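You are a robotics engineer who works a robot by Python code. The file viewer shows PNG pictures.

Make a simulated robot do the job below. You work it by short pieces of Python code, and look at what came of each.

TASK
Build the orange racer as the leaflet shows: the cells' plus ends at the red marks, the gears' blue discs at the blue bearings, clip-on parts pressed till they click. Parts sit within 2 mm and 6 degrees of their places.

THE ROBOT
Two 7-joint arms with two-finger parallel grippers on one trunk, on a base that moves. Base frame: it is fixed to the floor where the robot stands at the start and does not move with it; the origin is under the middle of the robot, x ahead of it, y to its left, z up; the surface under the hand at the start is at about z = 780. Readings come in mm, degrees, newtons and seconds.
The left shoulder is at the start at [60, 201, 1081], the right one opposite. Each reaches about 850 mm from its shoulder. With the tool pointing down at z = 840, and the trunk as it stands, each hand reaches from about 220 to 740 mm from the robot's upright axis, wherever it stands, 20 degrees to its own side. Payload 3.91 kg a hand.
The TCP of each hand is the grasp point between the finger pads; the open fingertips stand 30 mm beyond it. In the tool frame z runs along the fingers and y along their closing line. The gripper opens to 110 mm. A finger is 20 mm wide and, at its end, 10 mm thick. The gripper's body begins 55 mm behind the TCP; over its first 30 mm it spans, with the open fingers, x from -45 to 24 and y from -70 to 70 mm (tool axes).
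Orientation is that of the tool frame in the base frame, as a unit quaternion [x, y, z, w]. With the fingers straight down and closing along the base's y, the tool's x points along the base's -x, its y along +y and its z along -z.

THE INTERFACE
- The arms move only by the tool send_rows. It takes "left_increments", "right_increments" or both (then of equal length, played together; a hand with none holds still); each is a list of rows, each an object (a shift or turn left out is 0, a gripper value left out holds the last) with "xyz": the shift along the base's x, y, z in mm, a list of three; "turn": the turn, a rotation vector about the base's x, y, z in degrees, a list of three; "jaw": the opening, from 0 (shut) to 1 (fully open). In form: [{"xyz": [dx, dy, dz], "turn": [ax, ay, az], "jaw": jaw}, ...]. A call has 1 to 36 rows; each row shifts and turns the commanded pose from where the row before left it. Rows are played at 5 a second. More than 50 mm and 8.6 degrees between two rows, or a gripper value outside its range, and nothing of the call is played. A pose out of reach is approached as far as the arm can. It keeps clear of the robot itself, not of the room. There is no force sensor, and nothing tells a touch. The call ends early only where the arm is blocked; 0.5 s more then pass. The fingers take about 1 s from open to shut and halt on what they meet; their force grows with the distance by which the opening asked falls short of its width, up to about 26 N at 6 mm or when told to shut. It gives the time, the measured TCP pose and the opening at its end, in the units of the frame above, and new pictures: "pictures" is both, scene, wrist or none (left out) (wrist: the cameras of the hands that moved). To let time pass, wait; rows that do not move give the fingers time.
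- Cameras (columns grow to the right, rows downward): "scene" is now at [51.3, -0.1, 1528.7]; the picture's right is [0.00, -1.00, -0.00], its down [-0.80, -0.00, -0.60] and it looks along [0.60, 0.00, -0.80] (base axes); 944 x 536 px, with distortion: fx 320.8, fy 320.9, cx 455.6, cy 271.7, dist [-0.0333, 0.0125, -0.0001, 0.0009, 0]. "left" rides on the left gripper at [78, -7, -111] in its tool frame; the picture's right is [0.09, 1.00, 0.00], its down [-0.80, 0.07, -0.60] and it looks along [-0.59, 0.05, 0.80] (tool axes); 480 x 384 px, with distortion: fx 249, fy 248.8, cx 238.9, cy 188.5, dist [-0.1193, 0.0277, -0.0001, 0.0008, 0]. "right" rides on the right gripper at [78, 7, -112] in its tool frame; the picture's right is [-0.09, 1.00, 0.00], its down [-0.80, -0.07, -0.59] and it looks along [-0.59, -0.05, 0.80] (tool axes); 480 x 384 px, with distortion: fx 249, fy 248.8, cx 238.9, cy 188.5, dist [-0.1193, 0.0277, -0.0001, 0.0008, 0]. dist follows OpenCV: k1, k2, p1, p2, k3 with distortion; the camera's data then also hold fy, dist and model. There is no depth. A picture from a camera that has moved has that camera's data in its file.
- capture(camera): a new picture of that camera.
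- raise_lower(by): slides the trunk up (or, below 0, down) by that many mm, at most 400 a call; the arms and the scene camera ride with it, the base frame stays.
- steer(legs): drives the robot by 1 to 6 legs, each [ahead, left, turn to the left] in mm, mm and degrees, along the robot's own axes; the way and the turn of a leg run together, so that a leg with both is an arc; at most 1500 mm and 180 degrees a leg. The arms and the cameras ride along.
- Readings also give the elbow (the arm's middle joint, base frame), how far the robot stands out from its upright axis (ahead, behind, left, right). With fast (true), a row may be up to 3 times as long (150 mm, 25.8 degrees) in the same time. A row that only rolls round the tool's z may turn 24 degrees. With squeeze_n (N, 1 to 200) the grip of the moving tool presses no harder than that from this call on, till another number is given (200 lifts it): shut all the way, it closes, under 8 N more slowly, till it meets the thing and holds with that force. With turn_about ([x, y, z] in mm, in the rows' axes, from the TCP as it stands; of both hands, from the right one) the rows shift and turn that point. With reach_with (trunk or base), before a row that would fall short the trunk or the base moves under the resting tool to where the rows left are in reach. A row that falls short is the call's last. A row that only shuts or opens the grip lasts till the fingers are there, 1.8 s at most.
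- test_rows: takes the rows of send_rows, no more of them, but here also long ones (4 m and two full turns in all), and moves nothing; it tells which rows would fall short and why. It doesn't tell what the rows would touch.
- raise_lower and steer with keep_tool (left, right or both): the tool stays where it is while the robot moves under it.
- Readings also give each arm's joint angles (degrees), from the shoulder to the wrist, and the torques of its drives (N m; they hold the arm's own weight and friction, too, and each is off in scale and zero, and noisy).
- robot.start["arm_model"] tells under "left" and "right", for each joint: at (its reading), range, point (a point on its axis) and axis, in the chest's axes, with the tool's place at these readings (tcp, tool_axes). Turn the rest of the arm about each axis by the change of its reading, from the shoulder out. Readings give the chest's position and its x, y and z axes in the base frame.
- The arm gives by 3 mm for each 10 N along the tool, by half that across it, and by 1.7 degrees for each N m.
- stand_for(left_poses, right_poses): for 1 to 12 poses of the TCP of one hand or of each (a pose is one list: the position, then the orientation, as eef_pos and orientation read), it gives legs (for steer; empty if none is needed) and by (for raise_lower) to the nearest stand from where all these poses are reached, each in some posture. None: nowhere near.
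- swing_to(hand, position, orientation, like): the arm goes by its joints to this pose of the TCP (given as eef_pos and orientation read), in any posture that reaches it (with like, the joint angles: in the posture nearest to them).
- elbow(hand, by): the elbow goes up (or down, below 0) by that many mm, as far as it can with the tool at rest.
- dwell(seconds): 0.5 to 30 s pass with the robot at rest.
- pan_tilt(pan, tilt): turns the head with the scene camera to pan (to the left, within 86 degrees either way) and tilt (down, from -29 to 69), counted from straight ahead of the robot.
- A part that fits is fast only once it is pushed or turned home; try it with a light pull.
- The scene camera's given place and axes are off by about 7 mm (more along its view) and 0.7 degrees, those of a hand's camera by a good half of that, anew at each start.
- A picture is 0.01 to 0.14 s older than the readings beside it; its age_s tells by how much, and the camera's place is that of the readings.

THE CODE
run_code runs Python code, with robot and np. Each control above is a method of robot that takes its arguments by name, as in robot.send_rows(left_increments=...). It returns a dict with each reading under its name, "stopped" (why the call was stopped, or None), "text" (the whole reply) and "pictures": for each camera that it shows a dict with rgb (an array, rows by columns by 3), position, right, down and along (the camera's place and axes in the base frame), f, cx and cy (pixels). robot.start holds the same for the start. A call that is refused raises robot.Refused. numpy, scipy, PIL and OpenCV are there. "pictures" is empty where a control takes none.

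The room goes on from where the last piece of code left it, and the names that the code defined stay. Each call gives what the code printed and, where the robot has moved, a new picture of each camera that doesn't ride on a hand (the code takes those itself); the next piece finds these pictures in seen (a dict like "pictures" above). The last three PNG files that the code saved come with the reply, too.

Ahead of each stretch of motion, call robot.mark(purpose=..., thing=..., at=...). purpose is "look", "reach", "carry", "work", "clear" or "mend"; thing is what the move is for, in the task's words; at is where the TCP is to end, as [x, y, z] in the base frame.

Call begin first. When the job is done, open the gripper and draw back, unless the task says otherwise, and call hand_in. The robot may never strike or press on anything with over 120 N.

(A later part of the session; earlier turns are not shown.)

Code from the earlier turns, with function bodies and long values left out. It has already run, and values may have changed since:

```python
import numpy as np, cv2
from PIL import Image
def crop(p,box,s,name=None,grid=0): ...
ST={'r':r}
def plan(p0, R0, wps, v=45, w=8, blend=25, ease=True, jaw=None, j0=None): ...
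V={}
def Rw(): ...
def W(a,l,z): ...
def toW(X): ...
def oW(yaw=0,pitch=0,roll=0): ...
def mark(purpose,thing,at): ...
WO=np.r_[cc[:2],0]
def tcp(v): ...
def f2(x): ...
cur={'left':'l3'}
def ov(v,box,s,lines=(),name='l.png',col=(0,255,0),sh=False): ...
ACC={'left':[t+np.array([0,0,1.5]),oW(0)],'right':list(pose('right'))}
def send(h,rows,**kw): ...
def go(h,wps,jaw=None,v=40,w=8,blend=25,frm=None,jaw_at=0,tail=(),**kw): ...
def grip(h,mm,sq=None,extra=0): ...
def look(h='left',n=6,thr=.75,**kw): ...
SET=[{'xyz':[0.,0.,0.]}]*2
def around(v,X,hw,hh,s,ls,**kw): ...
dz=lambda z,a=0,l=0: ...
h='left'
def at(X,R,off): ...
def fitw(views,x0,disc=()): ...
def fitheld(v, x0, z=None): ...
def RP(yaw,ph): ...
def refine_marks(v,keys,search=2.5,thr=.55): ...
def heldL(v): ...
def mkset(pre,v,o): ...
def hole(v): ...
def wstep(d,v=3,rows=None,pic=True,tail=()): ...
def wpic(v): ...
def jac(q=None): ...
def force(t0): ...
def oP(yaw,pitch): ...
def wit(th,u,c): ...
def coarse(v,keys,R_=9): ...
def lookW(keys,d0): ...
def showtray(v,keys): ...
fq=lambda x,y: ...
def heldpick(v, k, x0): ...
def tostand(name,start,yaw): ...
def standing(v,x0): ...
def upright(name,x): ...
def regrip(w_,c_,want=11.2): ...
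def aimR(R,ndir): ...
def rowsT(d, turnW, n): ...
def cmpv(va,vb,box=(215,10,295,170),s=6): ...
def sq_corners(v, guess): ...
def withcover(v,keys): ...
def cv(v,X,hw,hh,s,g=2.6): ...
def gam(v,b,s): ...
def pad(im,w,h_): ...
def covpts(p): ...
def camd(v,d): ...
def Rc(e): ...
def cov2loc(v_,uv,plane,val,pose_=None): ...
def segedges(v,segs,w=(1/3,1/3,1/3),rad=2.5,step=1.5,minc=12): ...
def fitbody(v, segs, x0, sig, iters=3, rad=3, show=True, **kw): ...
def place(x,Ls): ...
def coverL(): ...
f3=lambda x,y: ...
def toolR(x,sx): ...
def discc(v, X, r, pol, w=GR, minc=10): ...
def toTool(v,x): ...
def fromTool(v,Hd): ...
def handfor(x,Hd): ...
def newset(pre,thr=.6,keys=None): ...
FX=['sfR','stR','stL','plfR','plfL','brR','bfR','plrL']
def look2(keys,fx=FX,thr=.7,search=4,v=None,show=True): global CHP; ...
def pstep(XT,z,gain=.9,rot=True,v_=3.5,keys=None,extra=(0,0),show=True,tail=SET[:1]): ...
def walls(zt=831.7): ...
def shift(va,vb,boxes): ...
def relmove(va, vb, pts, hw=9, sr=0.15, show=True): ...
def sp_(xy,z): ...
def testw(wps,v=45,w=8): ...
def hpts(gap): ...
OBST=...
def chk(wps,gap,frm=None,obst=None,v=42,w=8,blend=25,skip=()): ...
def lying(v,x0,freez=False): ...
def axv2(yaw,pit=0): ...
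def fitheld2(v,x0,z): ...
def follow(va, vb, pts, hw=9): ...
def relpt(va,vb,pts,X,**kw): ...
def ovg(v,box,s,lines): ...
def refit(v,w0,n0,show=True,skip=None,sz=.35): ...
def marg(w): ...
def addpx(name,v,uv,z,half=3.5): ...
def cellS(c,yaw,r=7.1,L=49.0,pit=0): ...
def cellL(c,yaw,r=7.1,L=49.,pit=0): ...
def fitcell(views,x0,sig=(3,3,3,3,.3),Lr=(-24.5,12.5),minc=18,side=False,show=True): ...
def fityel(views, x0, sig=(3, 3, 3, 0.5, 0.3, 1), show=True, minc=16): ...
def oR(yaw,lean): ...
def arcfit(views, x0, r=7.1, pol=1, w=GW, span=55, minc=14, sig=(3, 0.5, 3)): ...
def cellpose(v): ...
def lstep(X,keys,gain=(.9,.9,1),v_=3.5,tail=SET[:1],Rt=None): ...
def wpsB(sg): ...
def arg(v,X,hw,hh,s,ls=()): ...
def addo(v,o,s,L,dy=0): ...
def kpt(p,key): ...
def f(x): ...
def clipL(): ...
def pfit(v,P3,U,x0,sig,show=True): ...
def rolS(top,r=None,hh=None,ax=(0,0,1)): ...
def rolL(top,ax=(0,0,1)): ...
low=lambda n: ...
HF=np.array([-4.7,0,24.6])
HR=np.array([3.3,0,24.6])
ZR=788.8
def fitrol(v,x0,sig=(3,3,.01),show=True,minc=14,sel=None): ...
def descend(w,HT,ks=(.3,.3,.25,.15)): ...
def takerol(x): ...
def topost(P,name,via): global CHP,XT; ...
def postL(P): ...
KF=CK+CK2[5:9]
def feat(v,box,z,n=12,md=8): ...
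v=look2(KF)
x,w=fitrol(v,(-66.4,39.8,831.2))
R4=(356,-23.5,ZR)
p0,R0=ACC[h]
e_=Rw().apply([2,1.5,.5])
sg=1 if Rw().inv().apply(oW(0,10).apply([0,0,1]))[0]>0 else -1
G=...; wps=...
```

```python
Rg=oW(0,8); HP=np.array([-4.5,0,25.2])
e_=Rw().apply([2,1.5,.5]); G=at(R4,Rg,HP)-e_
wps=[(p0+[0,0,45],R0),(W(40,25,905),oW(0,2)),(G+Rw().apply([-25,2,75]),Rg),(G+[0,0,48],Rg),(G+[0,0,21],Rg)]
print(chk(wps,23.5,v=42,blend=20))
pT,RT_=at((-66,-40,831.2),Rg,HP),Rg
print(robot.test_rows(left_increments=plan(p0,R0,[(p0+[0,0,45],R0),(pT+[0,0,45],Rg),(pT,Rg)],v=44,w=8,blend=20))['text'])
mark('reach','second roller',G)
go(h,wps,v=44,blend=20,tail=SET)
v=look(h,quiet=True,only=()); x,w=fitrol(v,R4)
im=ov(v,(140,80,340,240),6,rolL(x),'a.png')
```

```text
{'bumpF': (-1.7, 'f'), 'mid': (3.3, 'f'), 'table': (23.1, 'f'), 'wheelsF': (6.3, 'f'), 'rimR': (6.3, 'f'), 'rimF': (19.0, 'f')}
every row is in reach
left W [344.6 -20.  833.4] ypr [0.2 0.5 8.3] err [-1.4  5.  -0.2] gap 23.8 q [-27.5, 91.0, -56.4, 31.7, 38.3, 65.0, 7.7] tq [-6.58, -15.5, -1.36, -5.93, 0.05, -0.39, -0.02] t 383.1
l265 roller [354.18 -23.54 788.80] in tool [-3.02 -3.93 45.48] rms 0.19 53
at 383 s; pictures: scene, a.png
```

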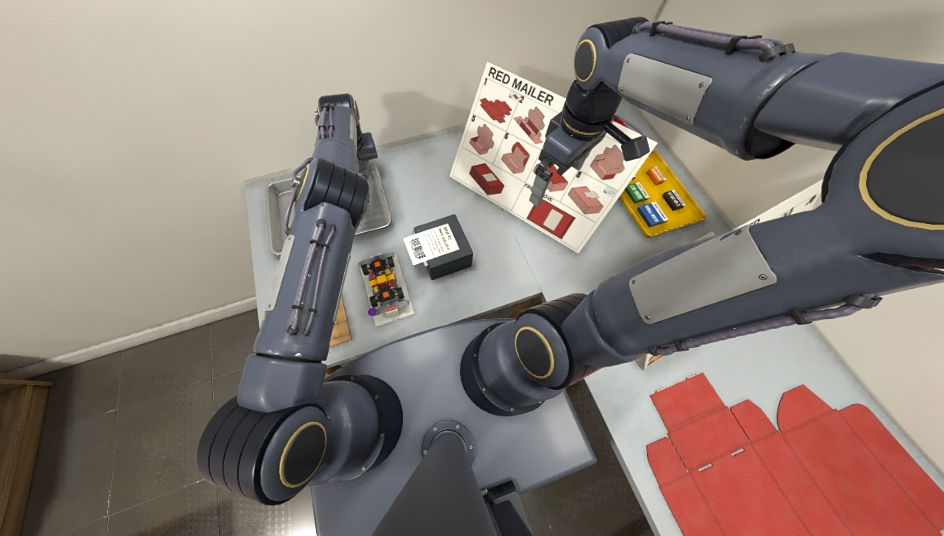

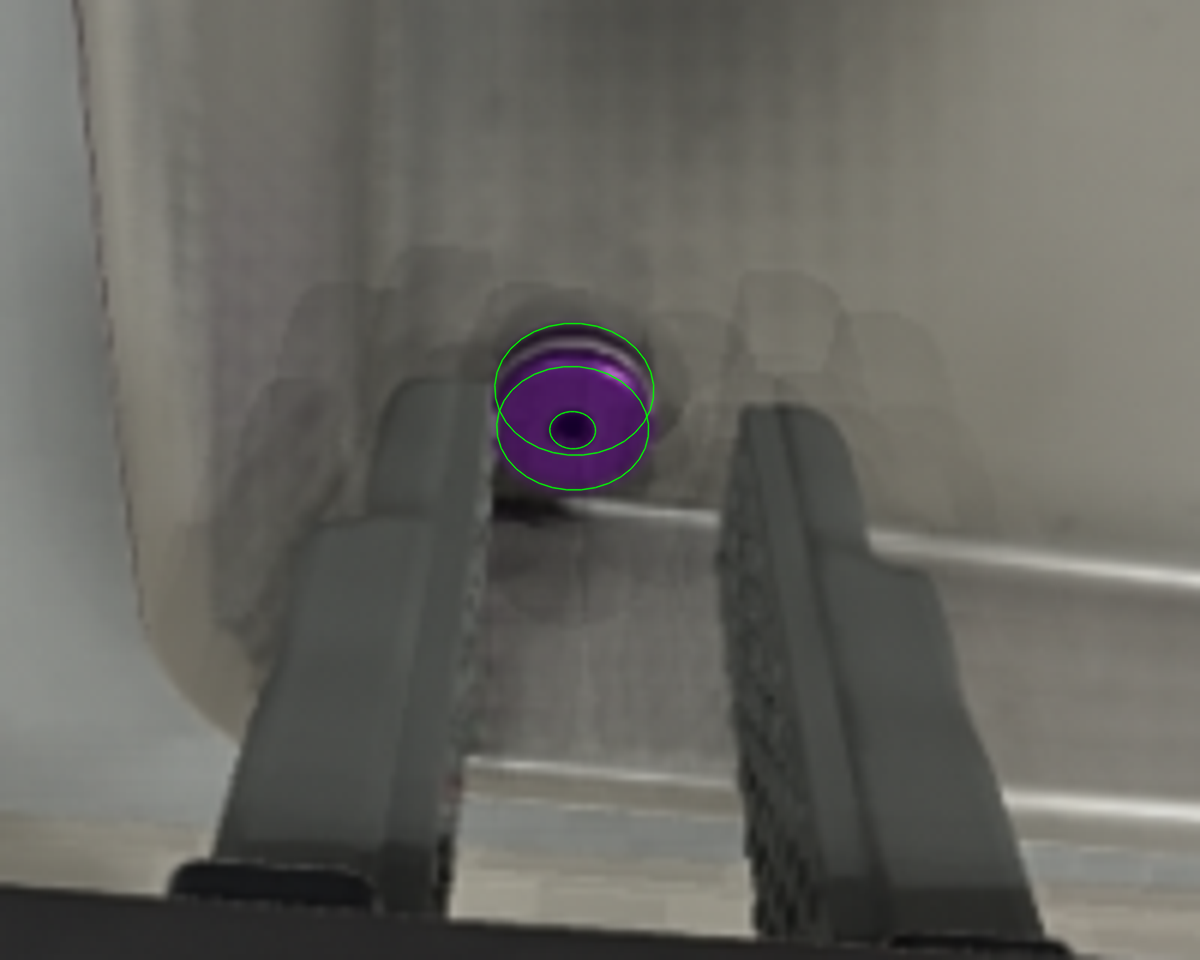

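```python
print(fitrol(v,x,sig=(3,3,5)))
t,R_=tcp(v); up=R_.inv().apply([0,0,-1.])
v=descend(w,HP+[0,-.7,0]+up*9,ks=(.45,.35,.2)); x,w=fitrol(v,x); print(f2(w-(HP+up*9)), f2(toW(V[v]['tcp'])))
print(fitrol(v,x,sig=(3,3,5)))
im=ov(v,(140,80,340,240),6,rolL(x),'a.png')
```

```text
l265 roller [354.17 -23.54 788.82] in tool [-3.01 -3.93 45.46] rms 0.19 53
(array([354.2, -23.5, 788.8]), array([-3. , -3.9, 45.5]))
l266 roller [356.06 -25.07 788.80] in tool [-2.22 0.32 36.01] rms 0.15 55
[0.99 0.39 1.91] [348.61 -25.70 824.10]
l266 roller [355.06 -25.16 790.15] in tool [-1.42 0.24 34.53] rms 0.08 55
(array([355.1, -25.2, 790.2]), array([-1.4,  0.2, 34.5]))
at 385 s; pictures: scene, a.png
```

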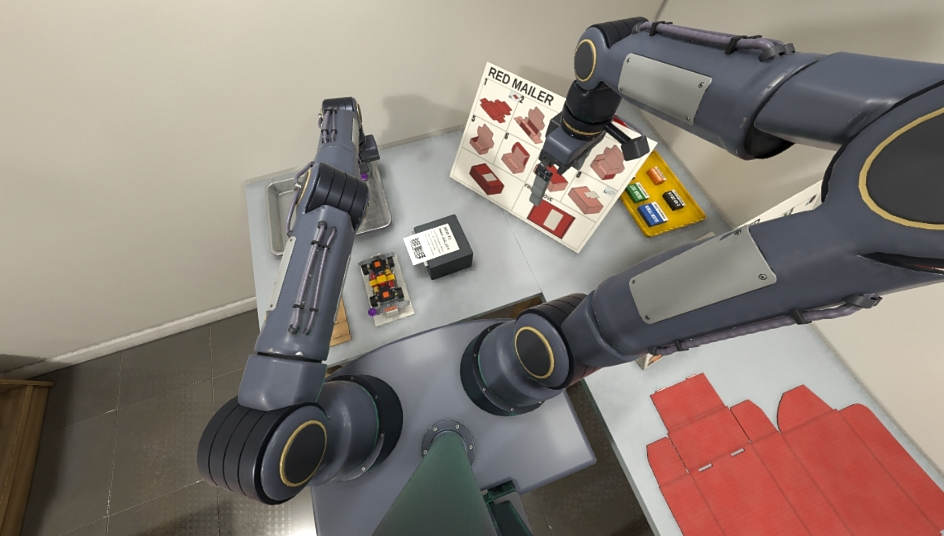

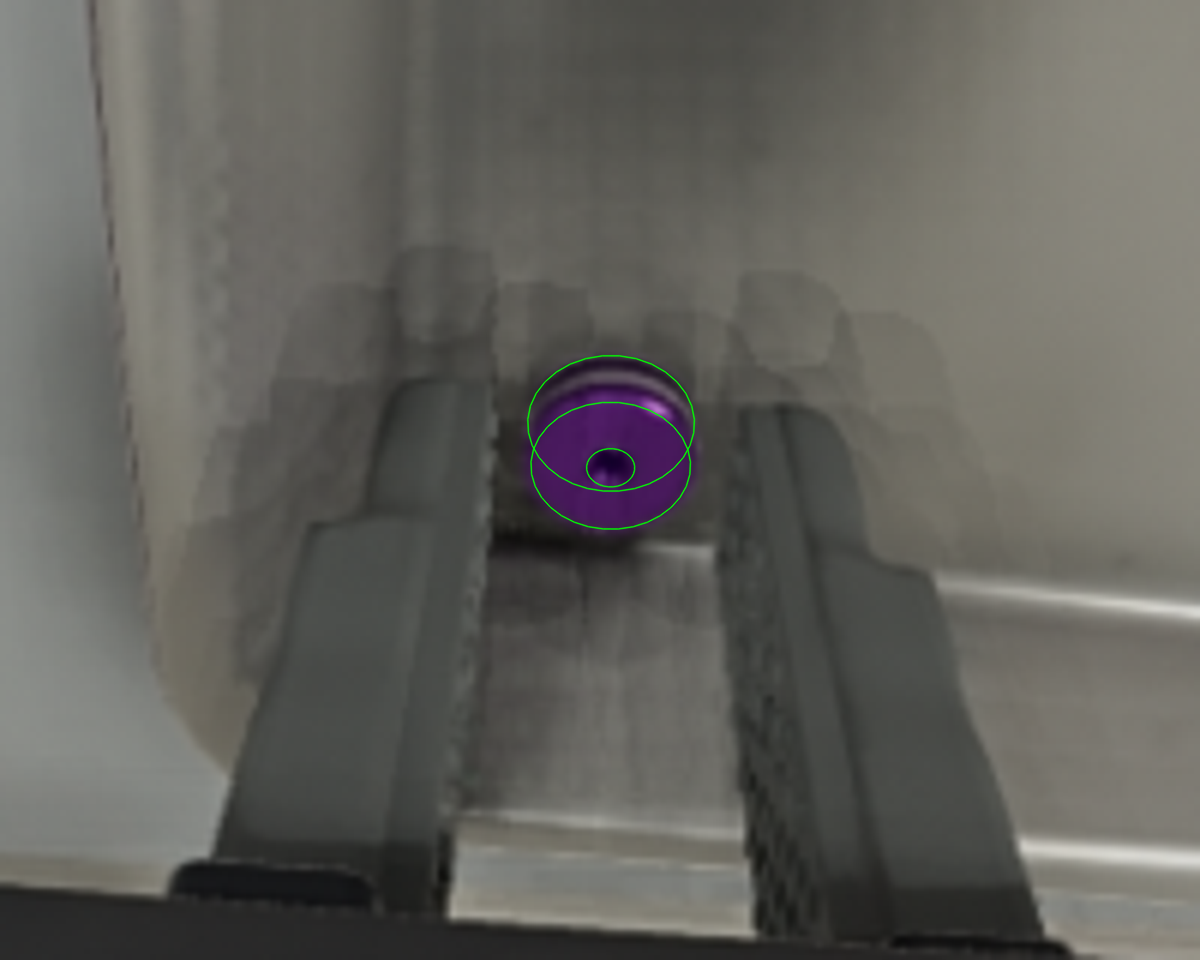

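```python
v=descend(np.array([-1.6,.25,34.7]),HP+[0,-.6,0],ks=(.45,.35,.2)); x,w=fitrol(v,x,sig=(3,3,5)); print(f2(toW(V[v]['tcp'])),f2(toW(ACC[h][0])),ST['r']['left_joint torques'])
im=ov(v,(140,80,340,240),6,rolL(x),'a.png')
```

```text
l267 roller [355.09 -23.97 790.67] in tool [-3.80 0.08 23.82] rms 0.09 57
[347.90 -24.25 813.70] [346.02 -27.14 812.51] [-6.21, -15.23, -1.71, -6.35, -0.08, -0.23, 0.05]
at 386 s; pictures: scene, a.png
```

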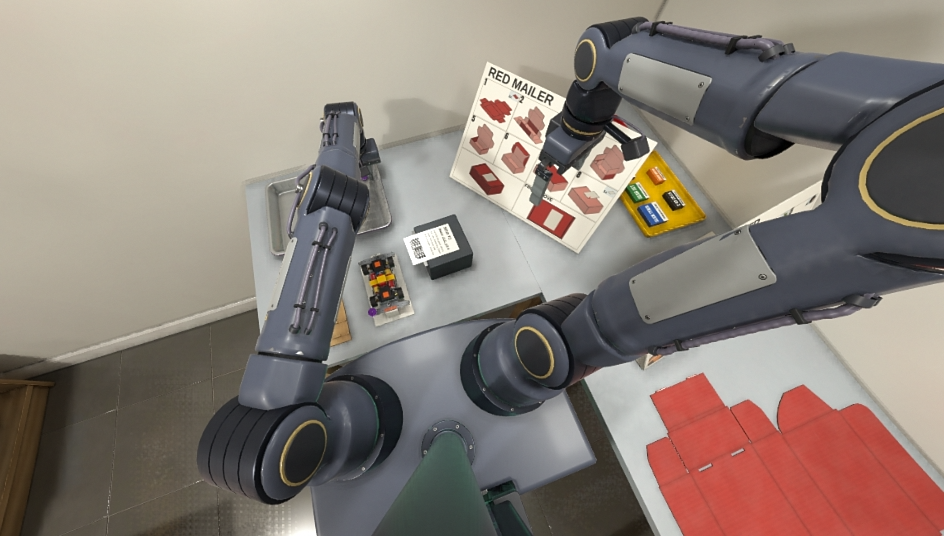

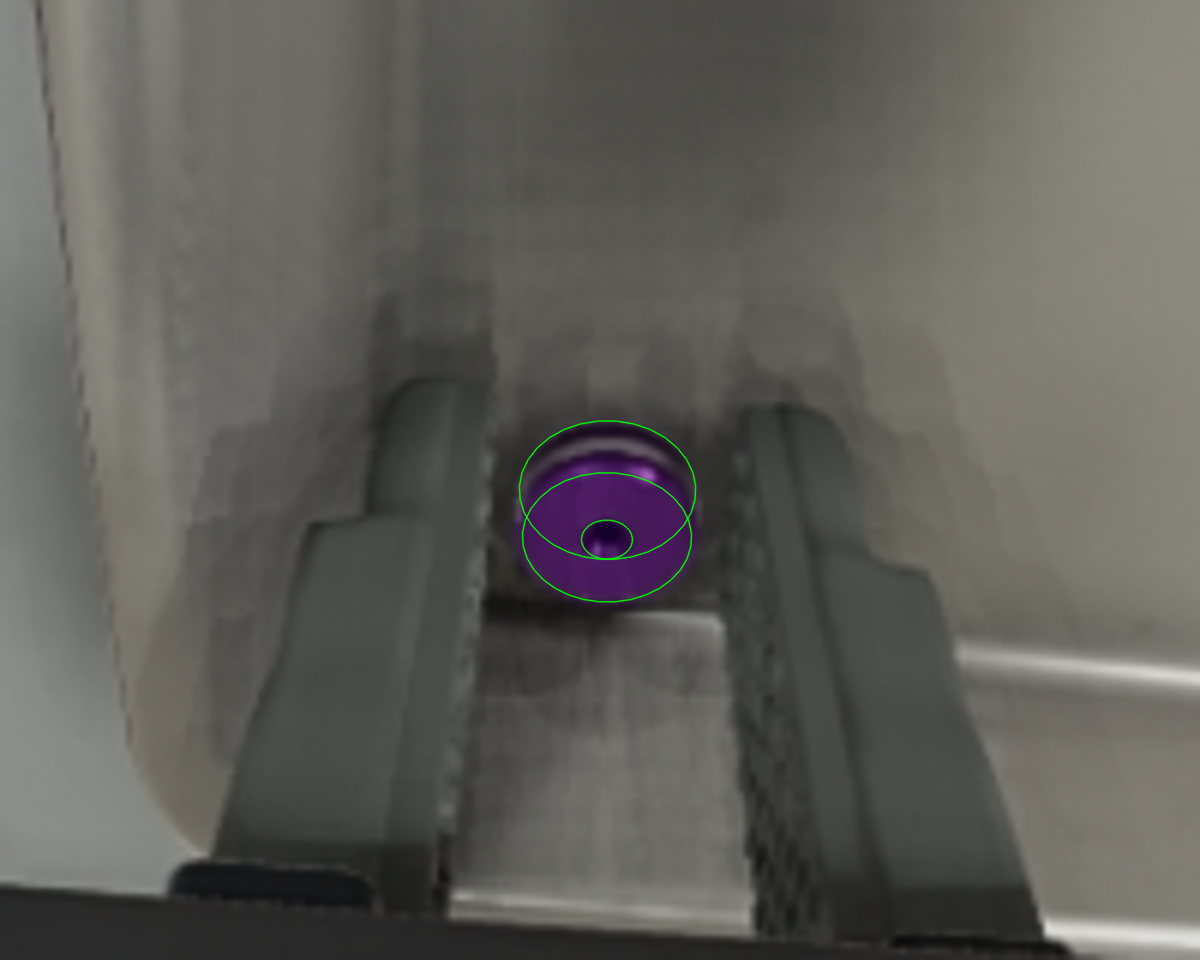

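```python
for vv,x0 in [('l253',(325,207,788.8)),('l254',(325,207,788.8)),('l264',(-66.2,40,831.2))]:
    xx,_=fitrol(vv,x0); fitrol(vv,xx,sig=(3,3,5))
x=np.array([355.9,-23.9,789.6])
HD=takerol(x); print(HD[0], HD[1].as_euler('ZYX',degrees=True))
v=cur[h]; fitrol(v,fromTool(v,HD)[:3],sig=(3,3,5),sel=lambda n:np.abs(n[:,0])<.8)
im=ov(v,(190,120,290,200),10,rolL(fromTool(v,HD)[:3]),'a.png')
```

```text
l253 roller [324.35 207.68 788.80] in tool [-4.61 -0.15 41.70] rms 0.07 55
l253 roller [324.34 207.75 788.68] in tool [-4.67 -0.14 41.82] rms 0.07 55
l254 roller [324.84 206.90 788.80] in tool [-4.44 -0.13 24.50] rms 0.08 59
l254 roller [324.83 207.03 788.58] in tool [-4.58 -0.12 24.72] rms 0.08 59
l264 roller [-66.24 39.97 831.20] in tool [-5.04 -0.28 23.25] rms 0.15 59
l264 roller [-66.44 39.95 831.51] in tool [-4.84 -0.29 22.93] rms 0.15 59
left W [347.6 -23.9 813.8] ypr [0.2 0.6 8.3] err [1.6 3.2 1.3] gap 17.6 q [-25.9, 93.6, -56.0, 28.6, 38.0, 64.5, 9.1] tq [-6.31, -15.79, -1.35, -5.53, 0.02, -0.39, 0.0] t 386.4
l268 roller [355.41 -23.85 789.60] in tool [-4.27 -0.17 25.08] rms 0.13 38
[-4.3 -0.1 25.1] [-180.    -8.3  179.4]
l268 roller [354.52 -23.90 790.68] in tool [-3.54 -0.21 23.88] rms 0.08 38
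at 386 s; pictures: scene, a.png
```

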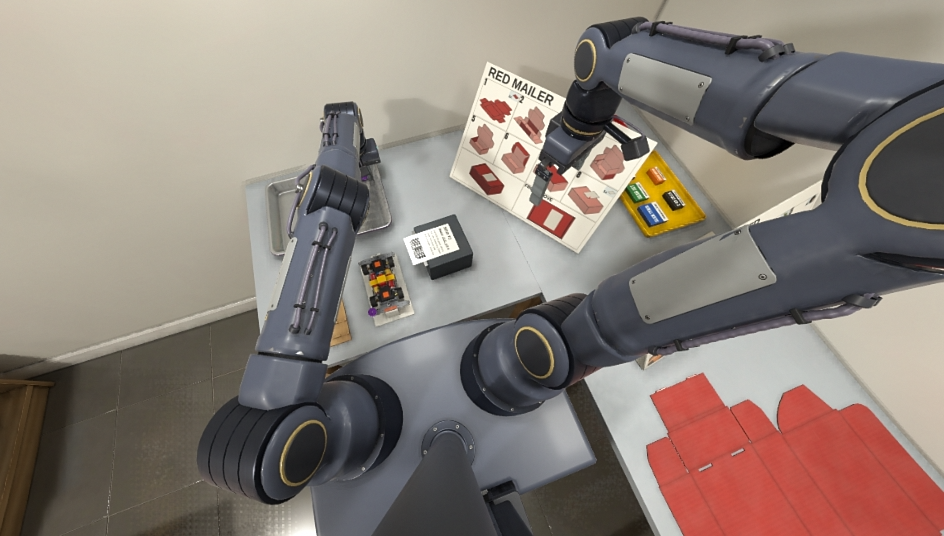

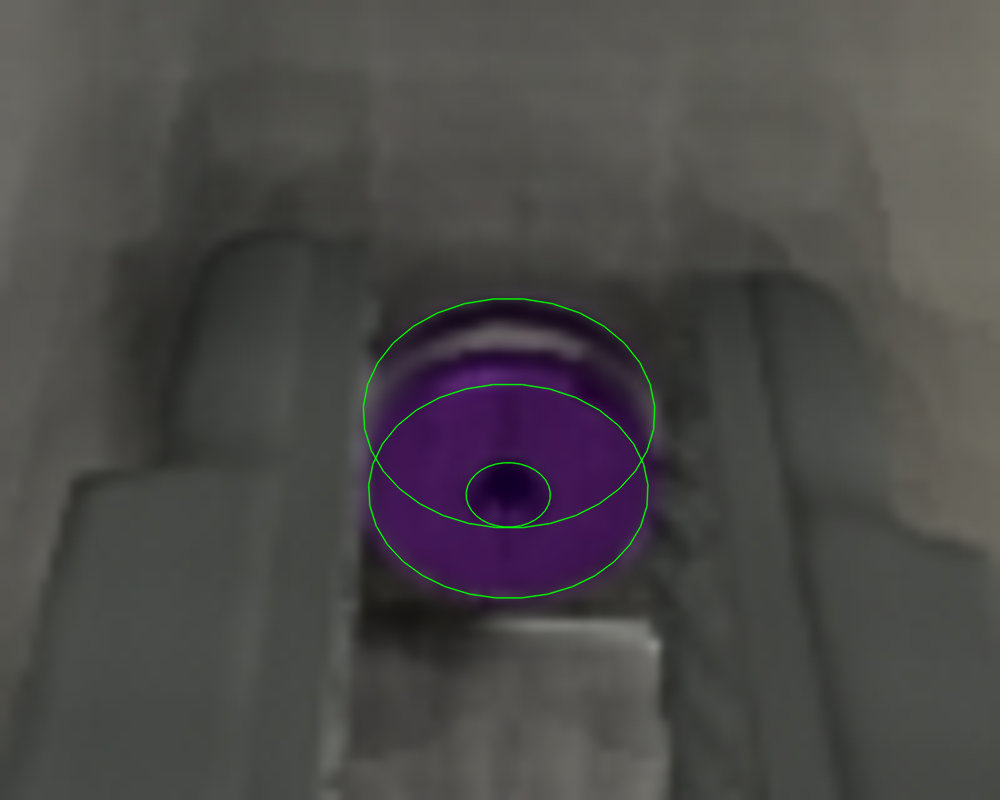

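```python
HD=(np.array([-3.65,-.1,24.05]),HD[1])
OBST['rolFL']=(-75.5,-56.5,30.5,49.5,822,831.5)
topost((-66.2,-40),'second roller',[(W(150,-30,905),oW(0,8))])
v=look2(KF,search=6); y=fromTool(v,HD); print(f2(y))
im=around(v,(-65,-40,840),60,48,8,[(L,(255,0,0)) for L in postL((-65.7,-40))]+rolL(y[:3]))
Image.fromarray(im).save('a.png'); Image.fromarray(V[v]['rgb']).resize((960,768),Image.BICUBIC).save('b.png')
```

```text
{'table': (8.9, 'f'), 'rimF': (19.0, 'f'), 'rimR': (0.4, 'f2'), 'label': (24.6, 'f'), 'mid': (10.4, 'f'), 'wheelsF': (12.3, 'f'), 'bumpF': (18.2, 'f')}
left W [-74.5 -39.6 878.2] ypr [0.1 1.1 8.7] err [ 0.5  2.5 -2.6] gap 17.6 q [-75.5, 50.3, -31.3, 130.6, 14.0, 15.6, 37.2] tq [-1.64, -7.07, -0.61, -2.71, 0.02, -0.14, 0.09] t 391.0
l269 n 10 5 bad ['bfR'] d [0.12 -0.52 0.50 0.06 0.13 0.03] chassis [0.23 -0.08 -0.32] err [0.82 2.05 -2.07] sdz 0.48
[-67.09 -40.01 855.46 0.44 -0.24 0.55]
at 391 s; pictures: scene, a.png, b.png
```

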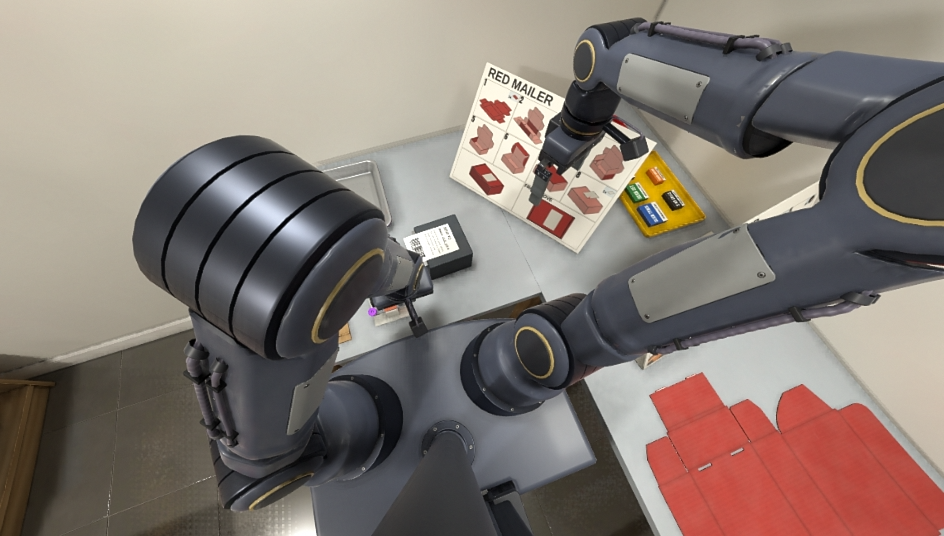

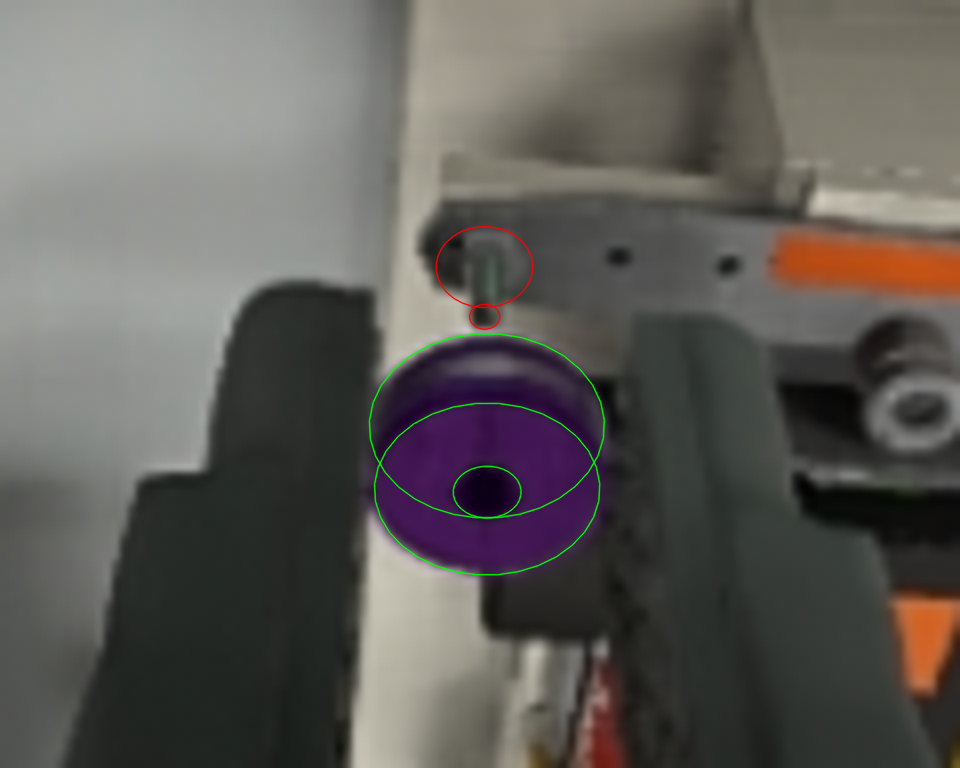

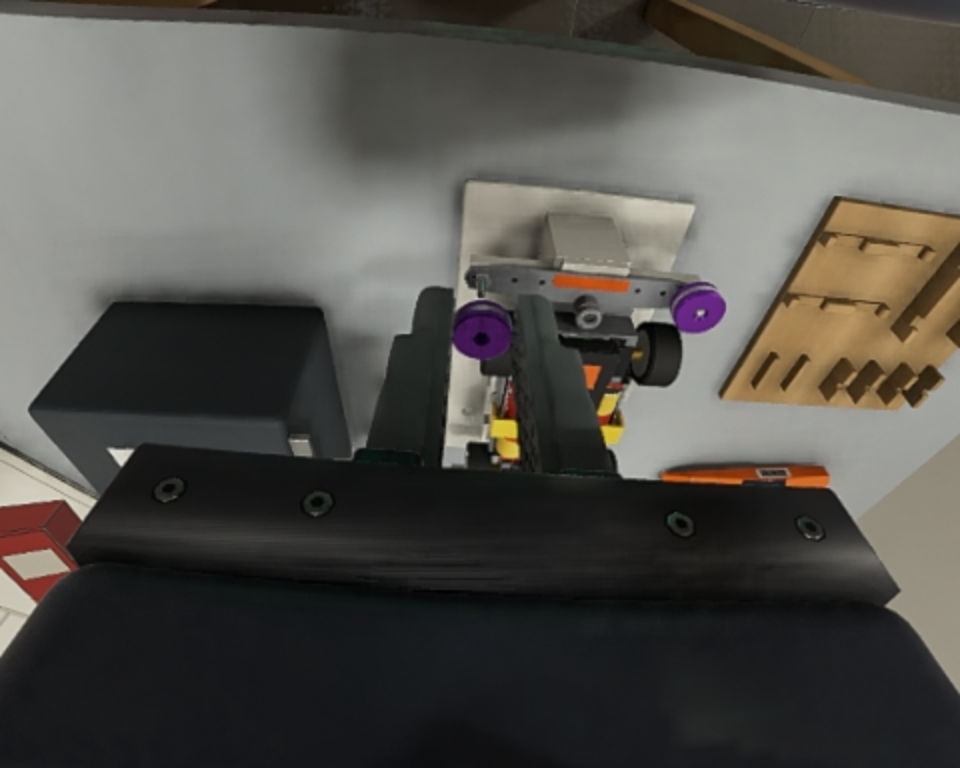

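```python
XT=np.array([-66.1,-39.95,831.5,0,0,0])
CK7=mkset('M_','l269',{k:u for k,u in V['l269']['obs'].items() if k not in FX}); print(CK7)
y=pstep(XT,841,keys=KF,v_=4.5)
v=cur[h]; v=look2(CK7,v=v); print(f2(fromTool(v,HD)))
TQ0=list(ST['r']['left_joint torques'])
```

```text
['M_hfRo', 'M_hfRi', 'M_hfLi', 'M_hfLo', 'M_oR0', 'M_oR1', 'M_oL0', 'M_oL1', 'M_G_1', 'M_G_2']
l270 n 8 3 bad ['oR1', 'bfR'] d [-0.23 -0.59 0.84 0.13 -0.02 -0.06] chassis [0.07 0.03 -0.15] err [1.73 2.51 -0.60] sdz 0.52
cmd [0.89 0.06 -14.46] got [1.80 0.57 -13.01] now [-65.29 -39.44 842.46 -0.22 0.10 -0.08] gap 17.6 tq [-1.76, -7.93, -0.86, -2.06, 0.01, -0.32, 0.02]
l270 n 9 2 bad [] d [-0.56 -0.58 1.14 0.04 -0.03 0.04] chassis [-0.21 0.03 -0.22] err [1.41 2.41 -0.30] sdz 0.44
[-65.26 -39.64 842.76 -0.06 0.05 -0.17]
at 392 s; pictures: scene
```

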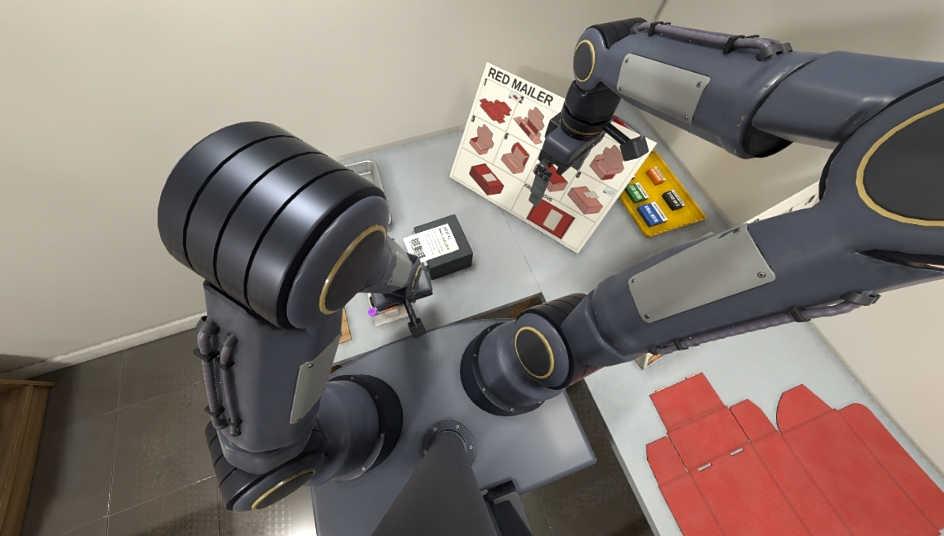

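```python
y=pstep(XT,837.5,keys=CK7,gain=.8,rot=False,v_=3); print(f2(force(TQ0)))
```

```text
l271 n 8 2 bad ['M_G_2'] d [-0.64 0.90 -0.41 0.04 -0.00 0.10] chassis [0.08 0.10 -0.01] err [0.67 2.25 1.41] sdz 0.53
cmd [-0.67 -0.24 -5.26] got [-1.88 -0.23 -3.55] now [-67.13 -39.87 839.20 -0.21 0.09 -0.18] gap 17.6 tq [-1.78, -7.72, -0.82, -1.71, -0.07, -0.39, 0.01]
[0.24 0.15 -0.88]
at 393 s; pictures: scene
```

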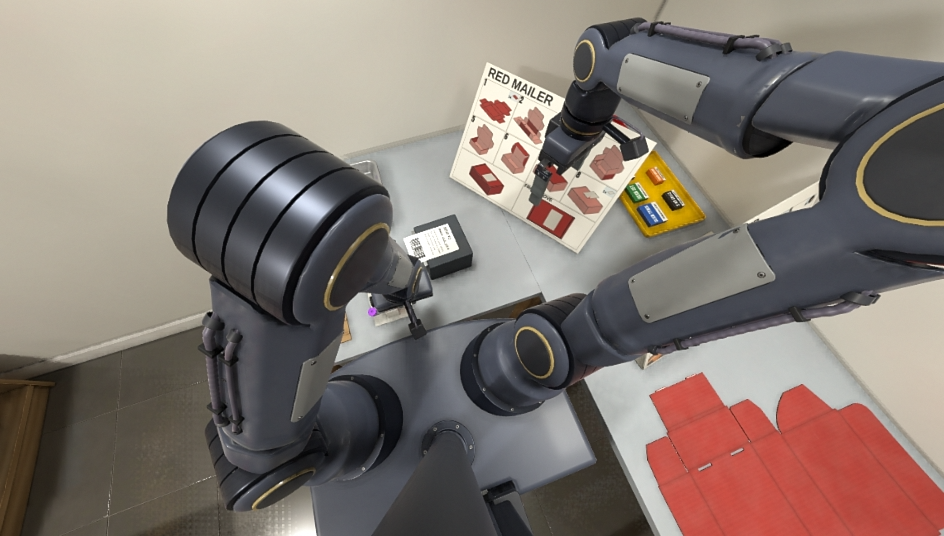

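```python
y=pstep(XT,835.5,keys=CK7,gain=.6,rot=False,v_=2.5); print(f2(force(TQ0)))
v=cur[h]
im=around(v,(-65,-40,835),60,48,8,[(L,(255,0,0)) for L in postL((-65.7,-40))]+rolL(y[:3]))
Image.fromarray(im).save('a.png')
```

```text
l272 n 8 2 bad [] d [-0.83 -0.44 -0.53 -0.01 0.08 0.02] chassis [0.29 -0.07 0.19] err [0.58 1.38 1.99] sdz 0.48
cmd [0.62 -0.05 -3.70] got [0.16 -0.54 -3.13] now [-66.98 -40.41 836.08 -0.49 0.15 -0.25] gap 17.6 tq [-1.62, -8.07, -0.97, -2.6, -0.1, -0.55, -0.01]
[1.08 -0.33 -0.20]
at 394 s; pictures: scene, a.png
```

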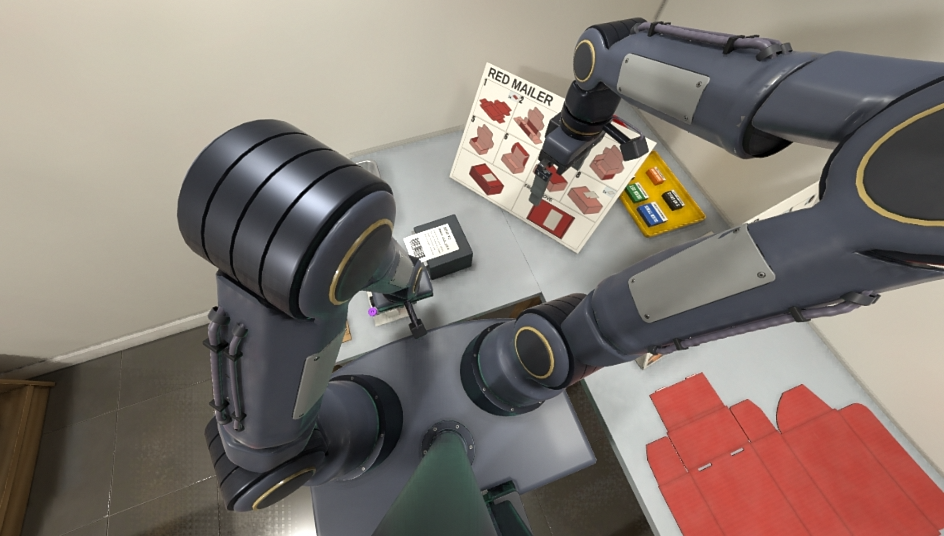

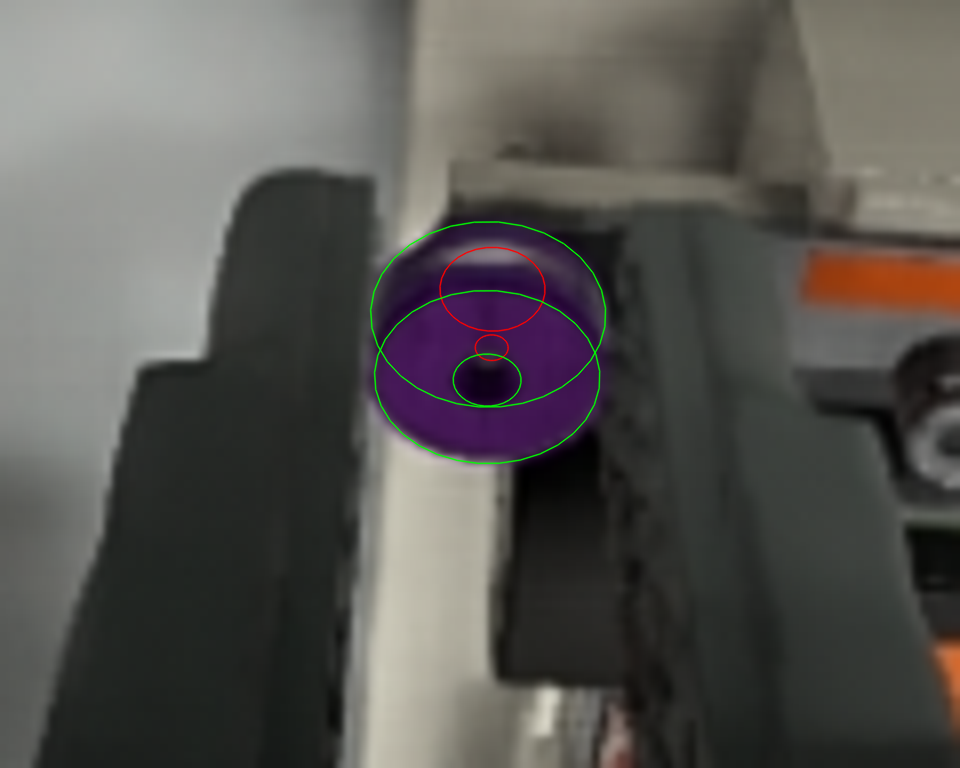

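```python
mark('work','second roller: press it onto the front right post',ACC[h][0]+[0,0,-8])
send(h,[dz(-2.6,.2,.1),dz(-2.2,.1,.1),dz(-1.9),dz(-1.4)]+SET[:1]); v=look2(CK7); y=fromTool(v,HD); print(f2(y),V[v]['gap'],f2(force(TQ0)))
fitrol(v,y[:3],sel=lambda n:np.abs(n[:,0])<.8); VP=v
a=np.array(crop(V[v],(180,80,380,230),4)); a2=np.array(crop(V[v],(215,145,265,182),16))
Image.fromarray(np.vstack([a,a2])).save('a.png')
```

```text
l273 n 7 2 bad [] d [-0.31 -0.00 -0.72 -0.00 0.03 0.02] chassis [0.12 -0.37 -0.11] err [-0.19 1.38 6.81] sdz 0.49
[-66.88 -40.34 832.84 -0.19 -0.27 -0.39] 17.6 [0.39 1.82 -12.69]
l273 roller [-67.02 -40.23 832.84] in tool [-3.51 0.02 24.03] rms 0.2 38
at 395 s; pictures: scene, a.png
```

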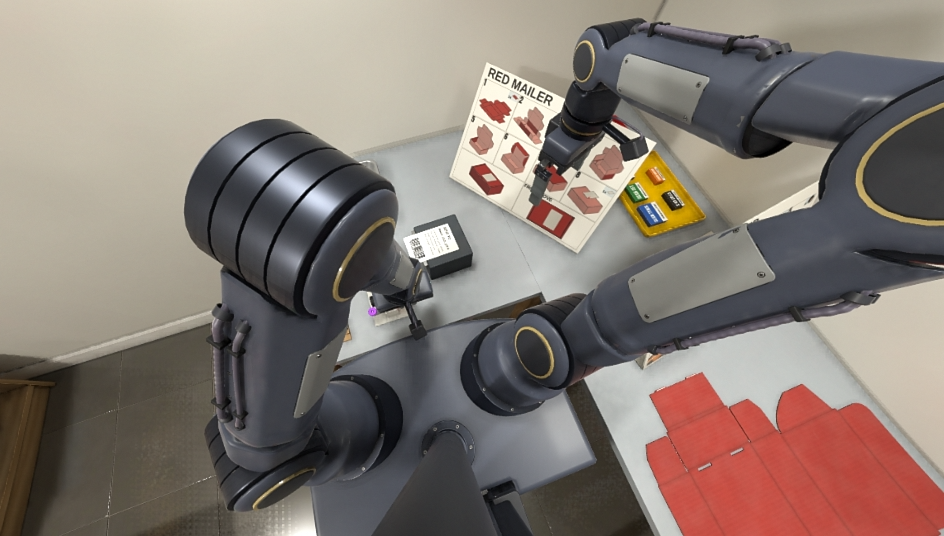

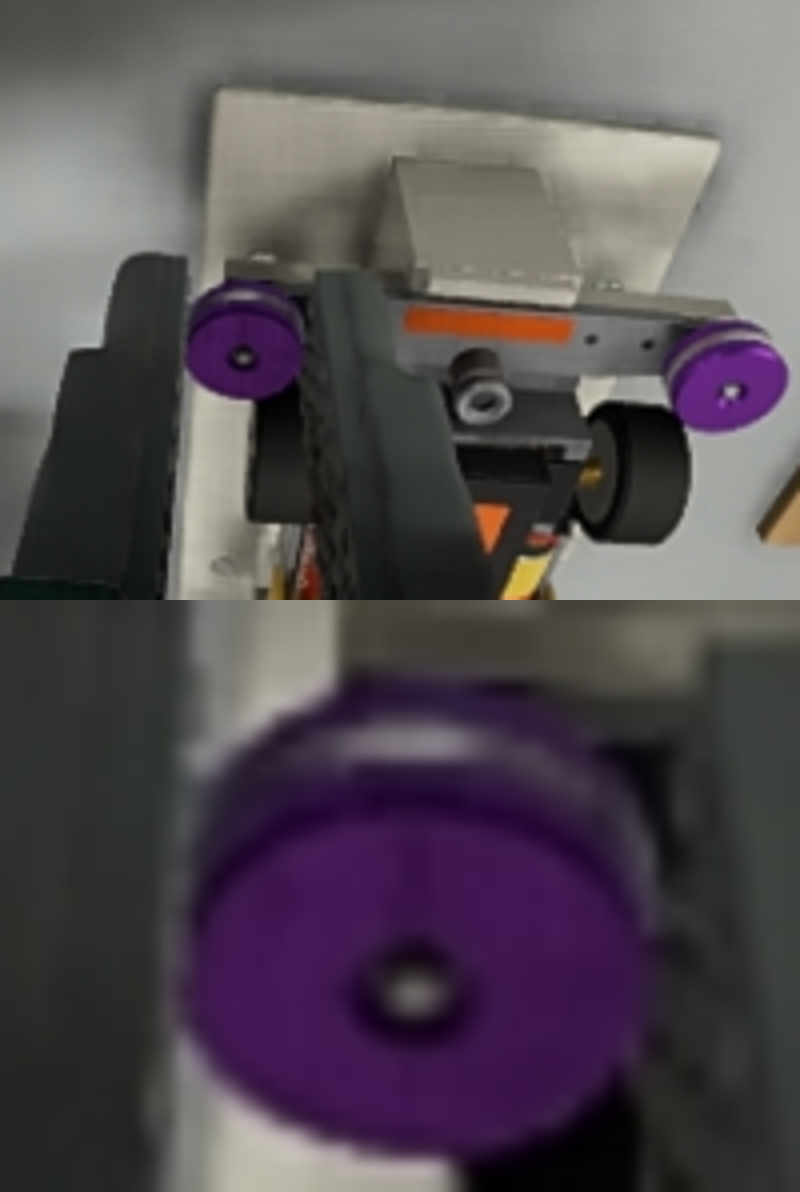

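```python
mark('work','second roller: light pull to check it',ACC[h][0]+[0,0,8.5])
send(h,[dz(3.5),dz(3),dz(2)]+SET); v=look2(CK7); y=fromTool(v,HD); print(f2(y),V[v]['gap'],f2(force(TQ0)))
stat=feat(VP,(370,100,478,215),785,12)+[(235,103,781),(359,115,781)]+feat(VP,(10,150,170,235),830,6)
relmove(VP,v,stat)
chs=[(327,165,821),(342,166,821),(282,160,821),(322,163,821),(301,180,830),(363,178,831),(304,207,840)]
relmove(VP,v,chs,hw=5)
a=np.array(crop(V[VP],(180,80,380,230),4)); b=np.array(crop(V[v],(180,80,380,230),4))
a2=np.array(crop(V[VP],(215,145,265,182),16)); b2=np.array(crop(V[v],(215,145,265,182),16))
Image.fromarray(np.vstack([np.hstack([a,b]),np.hstack([a2,b2])])).save('a.png')
```

```text
l274 n 7 2 bad [] d [-1.05 0.06 -1.49 0.03 -0.09 0.02] chassis [0.66 0.37 -0.39] err [0.60 2.67 -1.87] sdz 0.51
[-66.61 -40.03 832.62 -0.02 0.12 -0.16] 17.6 [0.52 0.15 -0.97]
n 20 move [-0.31 0.54 1.23] rot [0.16 0.04 -0.05] sd [0.08 0.09 0.08] rms px 0.21
n 7 move [-0.17 0.11 0.26] rot [0.00 0.03 0.02] sd [0.28 0.12 0.30] rms px 0.07
at 396 s; pictures: scene, a.png
```

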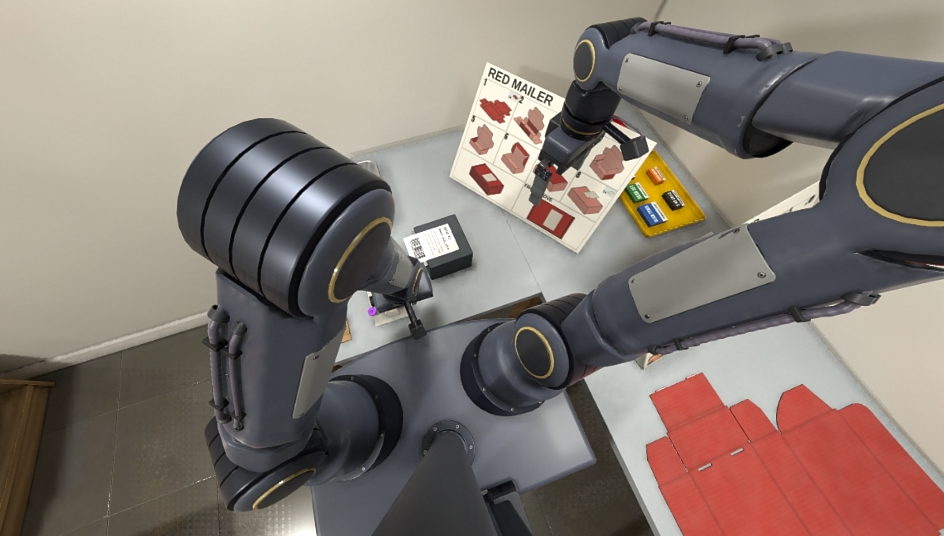

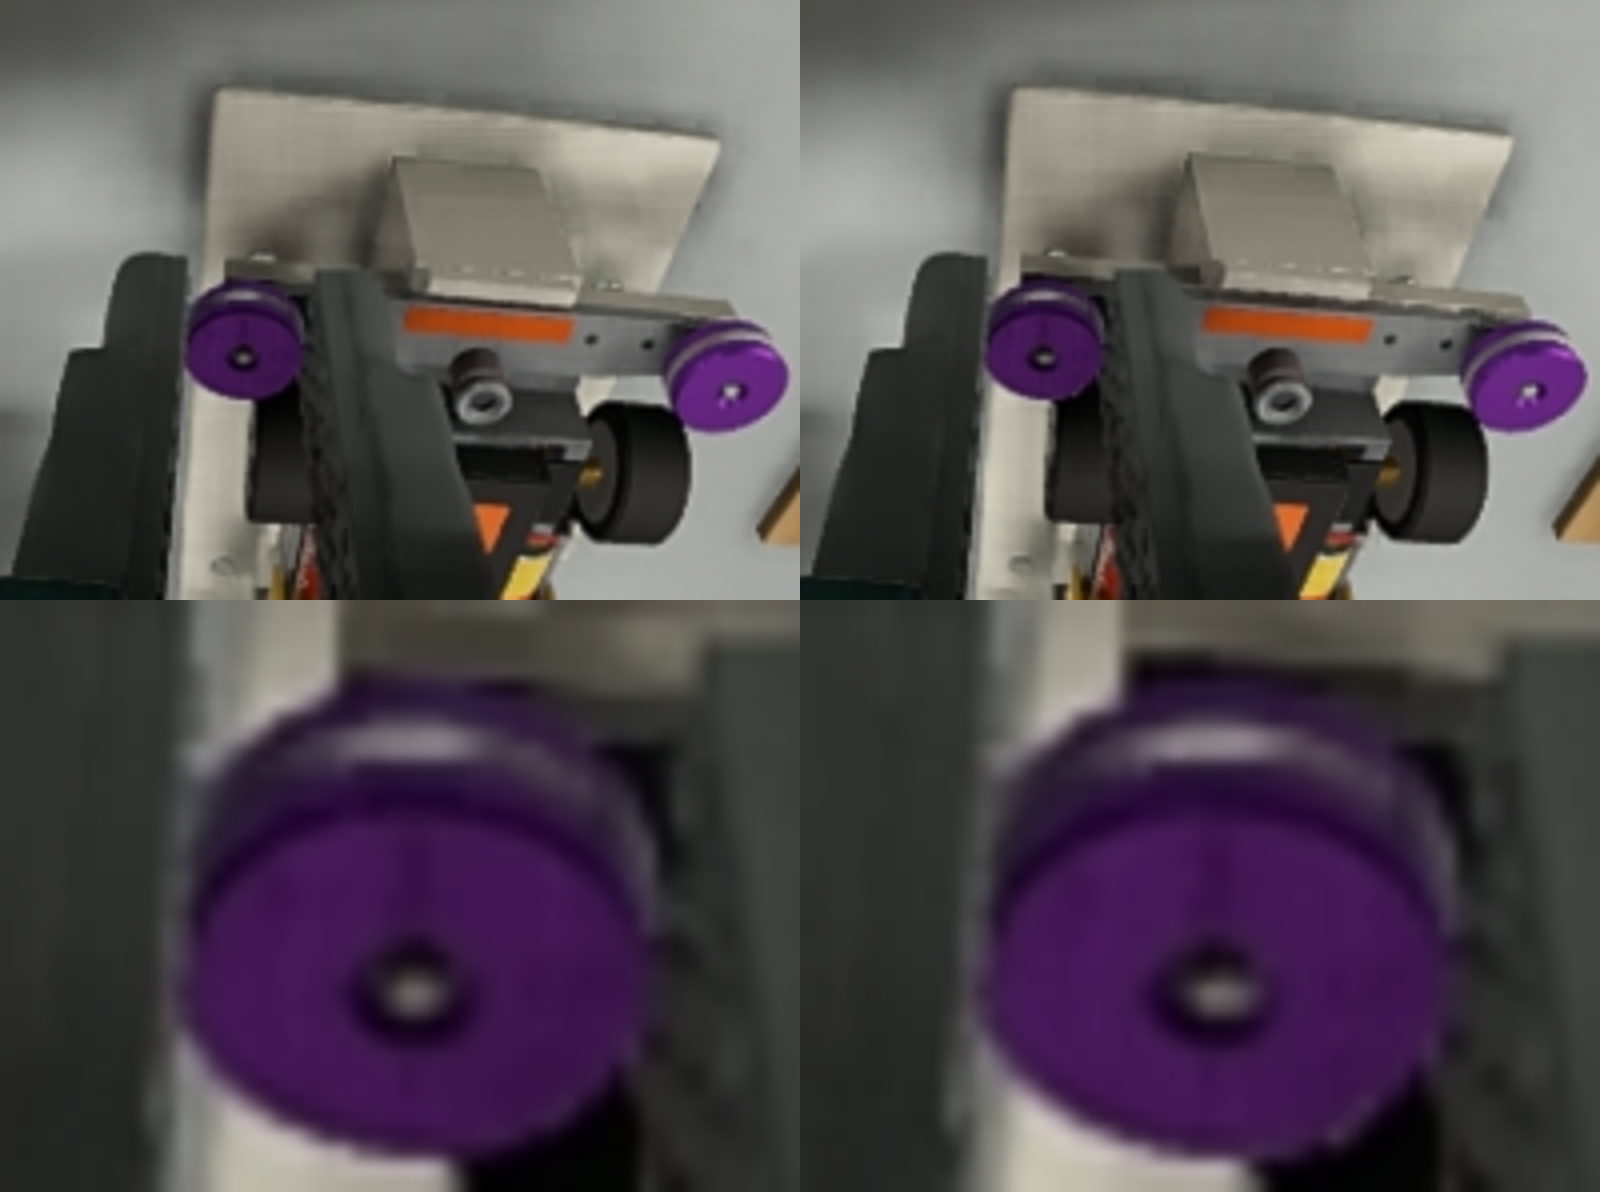

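```python
mark('clear','second roller',ACC[h][0]+[0,0,40])
send(h,[dz(-2.0),dz(-1.5)]+SET[:1])
grip(h,23.5)
v=look2(CK7); print(V[v]['gap']); x,w=fitrol(v,(-66.4,-40,831.5)); 
OBST['rolFR']=(-75.5,-56.5,-49.5,-30.5,822,831.5)
p0,R0=ACC[h]
R2=(354,126,ZR+.6)
for pit in (0,3):
  for da in (0,10):
    Rg=oW(0,pit); G=at((354+da,126,ZR),Rg,HR)
    wps=[(p0+[0,0,45],R0),(W(60,10,908),oW(0,4)),(G+Rw().apply([-25,-8,75]),Rg),(G+[0,0,48],Rg),(G,Rg)]
    rows=plan(p0,R0,wps,v=44,w=8,blend=20)
    print(pit,da,len(rows),robot.test_rows(left_increments=rows[:36])['text'][:150])
Image.fromarray(V[v]['rgb']).resize((1200,960),Image.BICUBIC).save('a.png')
```

```text
left W [-71.3 -39.8 857.4] ypr [-0.4  0.4  8.2] err [2.5 2.1 3.1] gap 23.9 q [-70.4, 53.8, -27.3, 130.4, 14.5, 10.5, 35.5] tq [-2.48, -7.88, -0.76, -1.61, 0.0, -0.26, 0.05] t 397.8
l275 n 7 1 bad ['M_oR1'] d [-1.94 -0.31 -0.26 0.05 0.13 0.13] chassis [0.49 -0.10 -0.11] err [0.80 1.18 2.86] sdz 0.56
23.9
l275 roller [-65.48 -40.82 831.50] in tool [-4.30 -0.21 26.51] rms 0.27 56
0 0 14 every row is in reach
0 10 15 left hand would fall short: row 15 (row 15: joint 4 at its end (1 is at the shoulder); short by 11.0 mm and 0.0 degrees; another posture of the arm re
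3 0 14 every row is in reach
3 10 15 every row is in reach
at 398 s; pictures: scene, a.png
```

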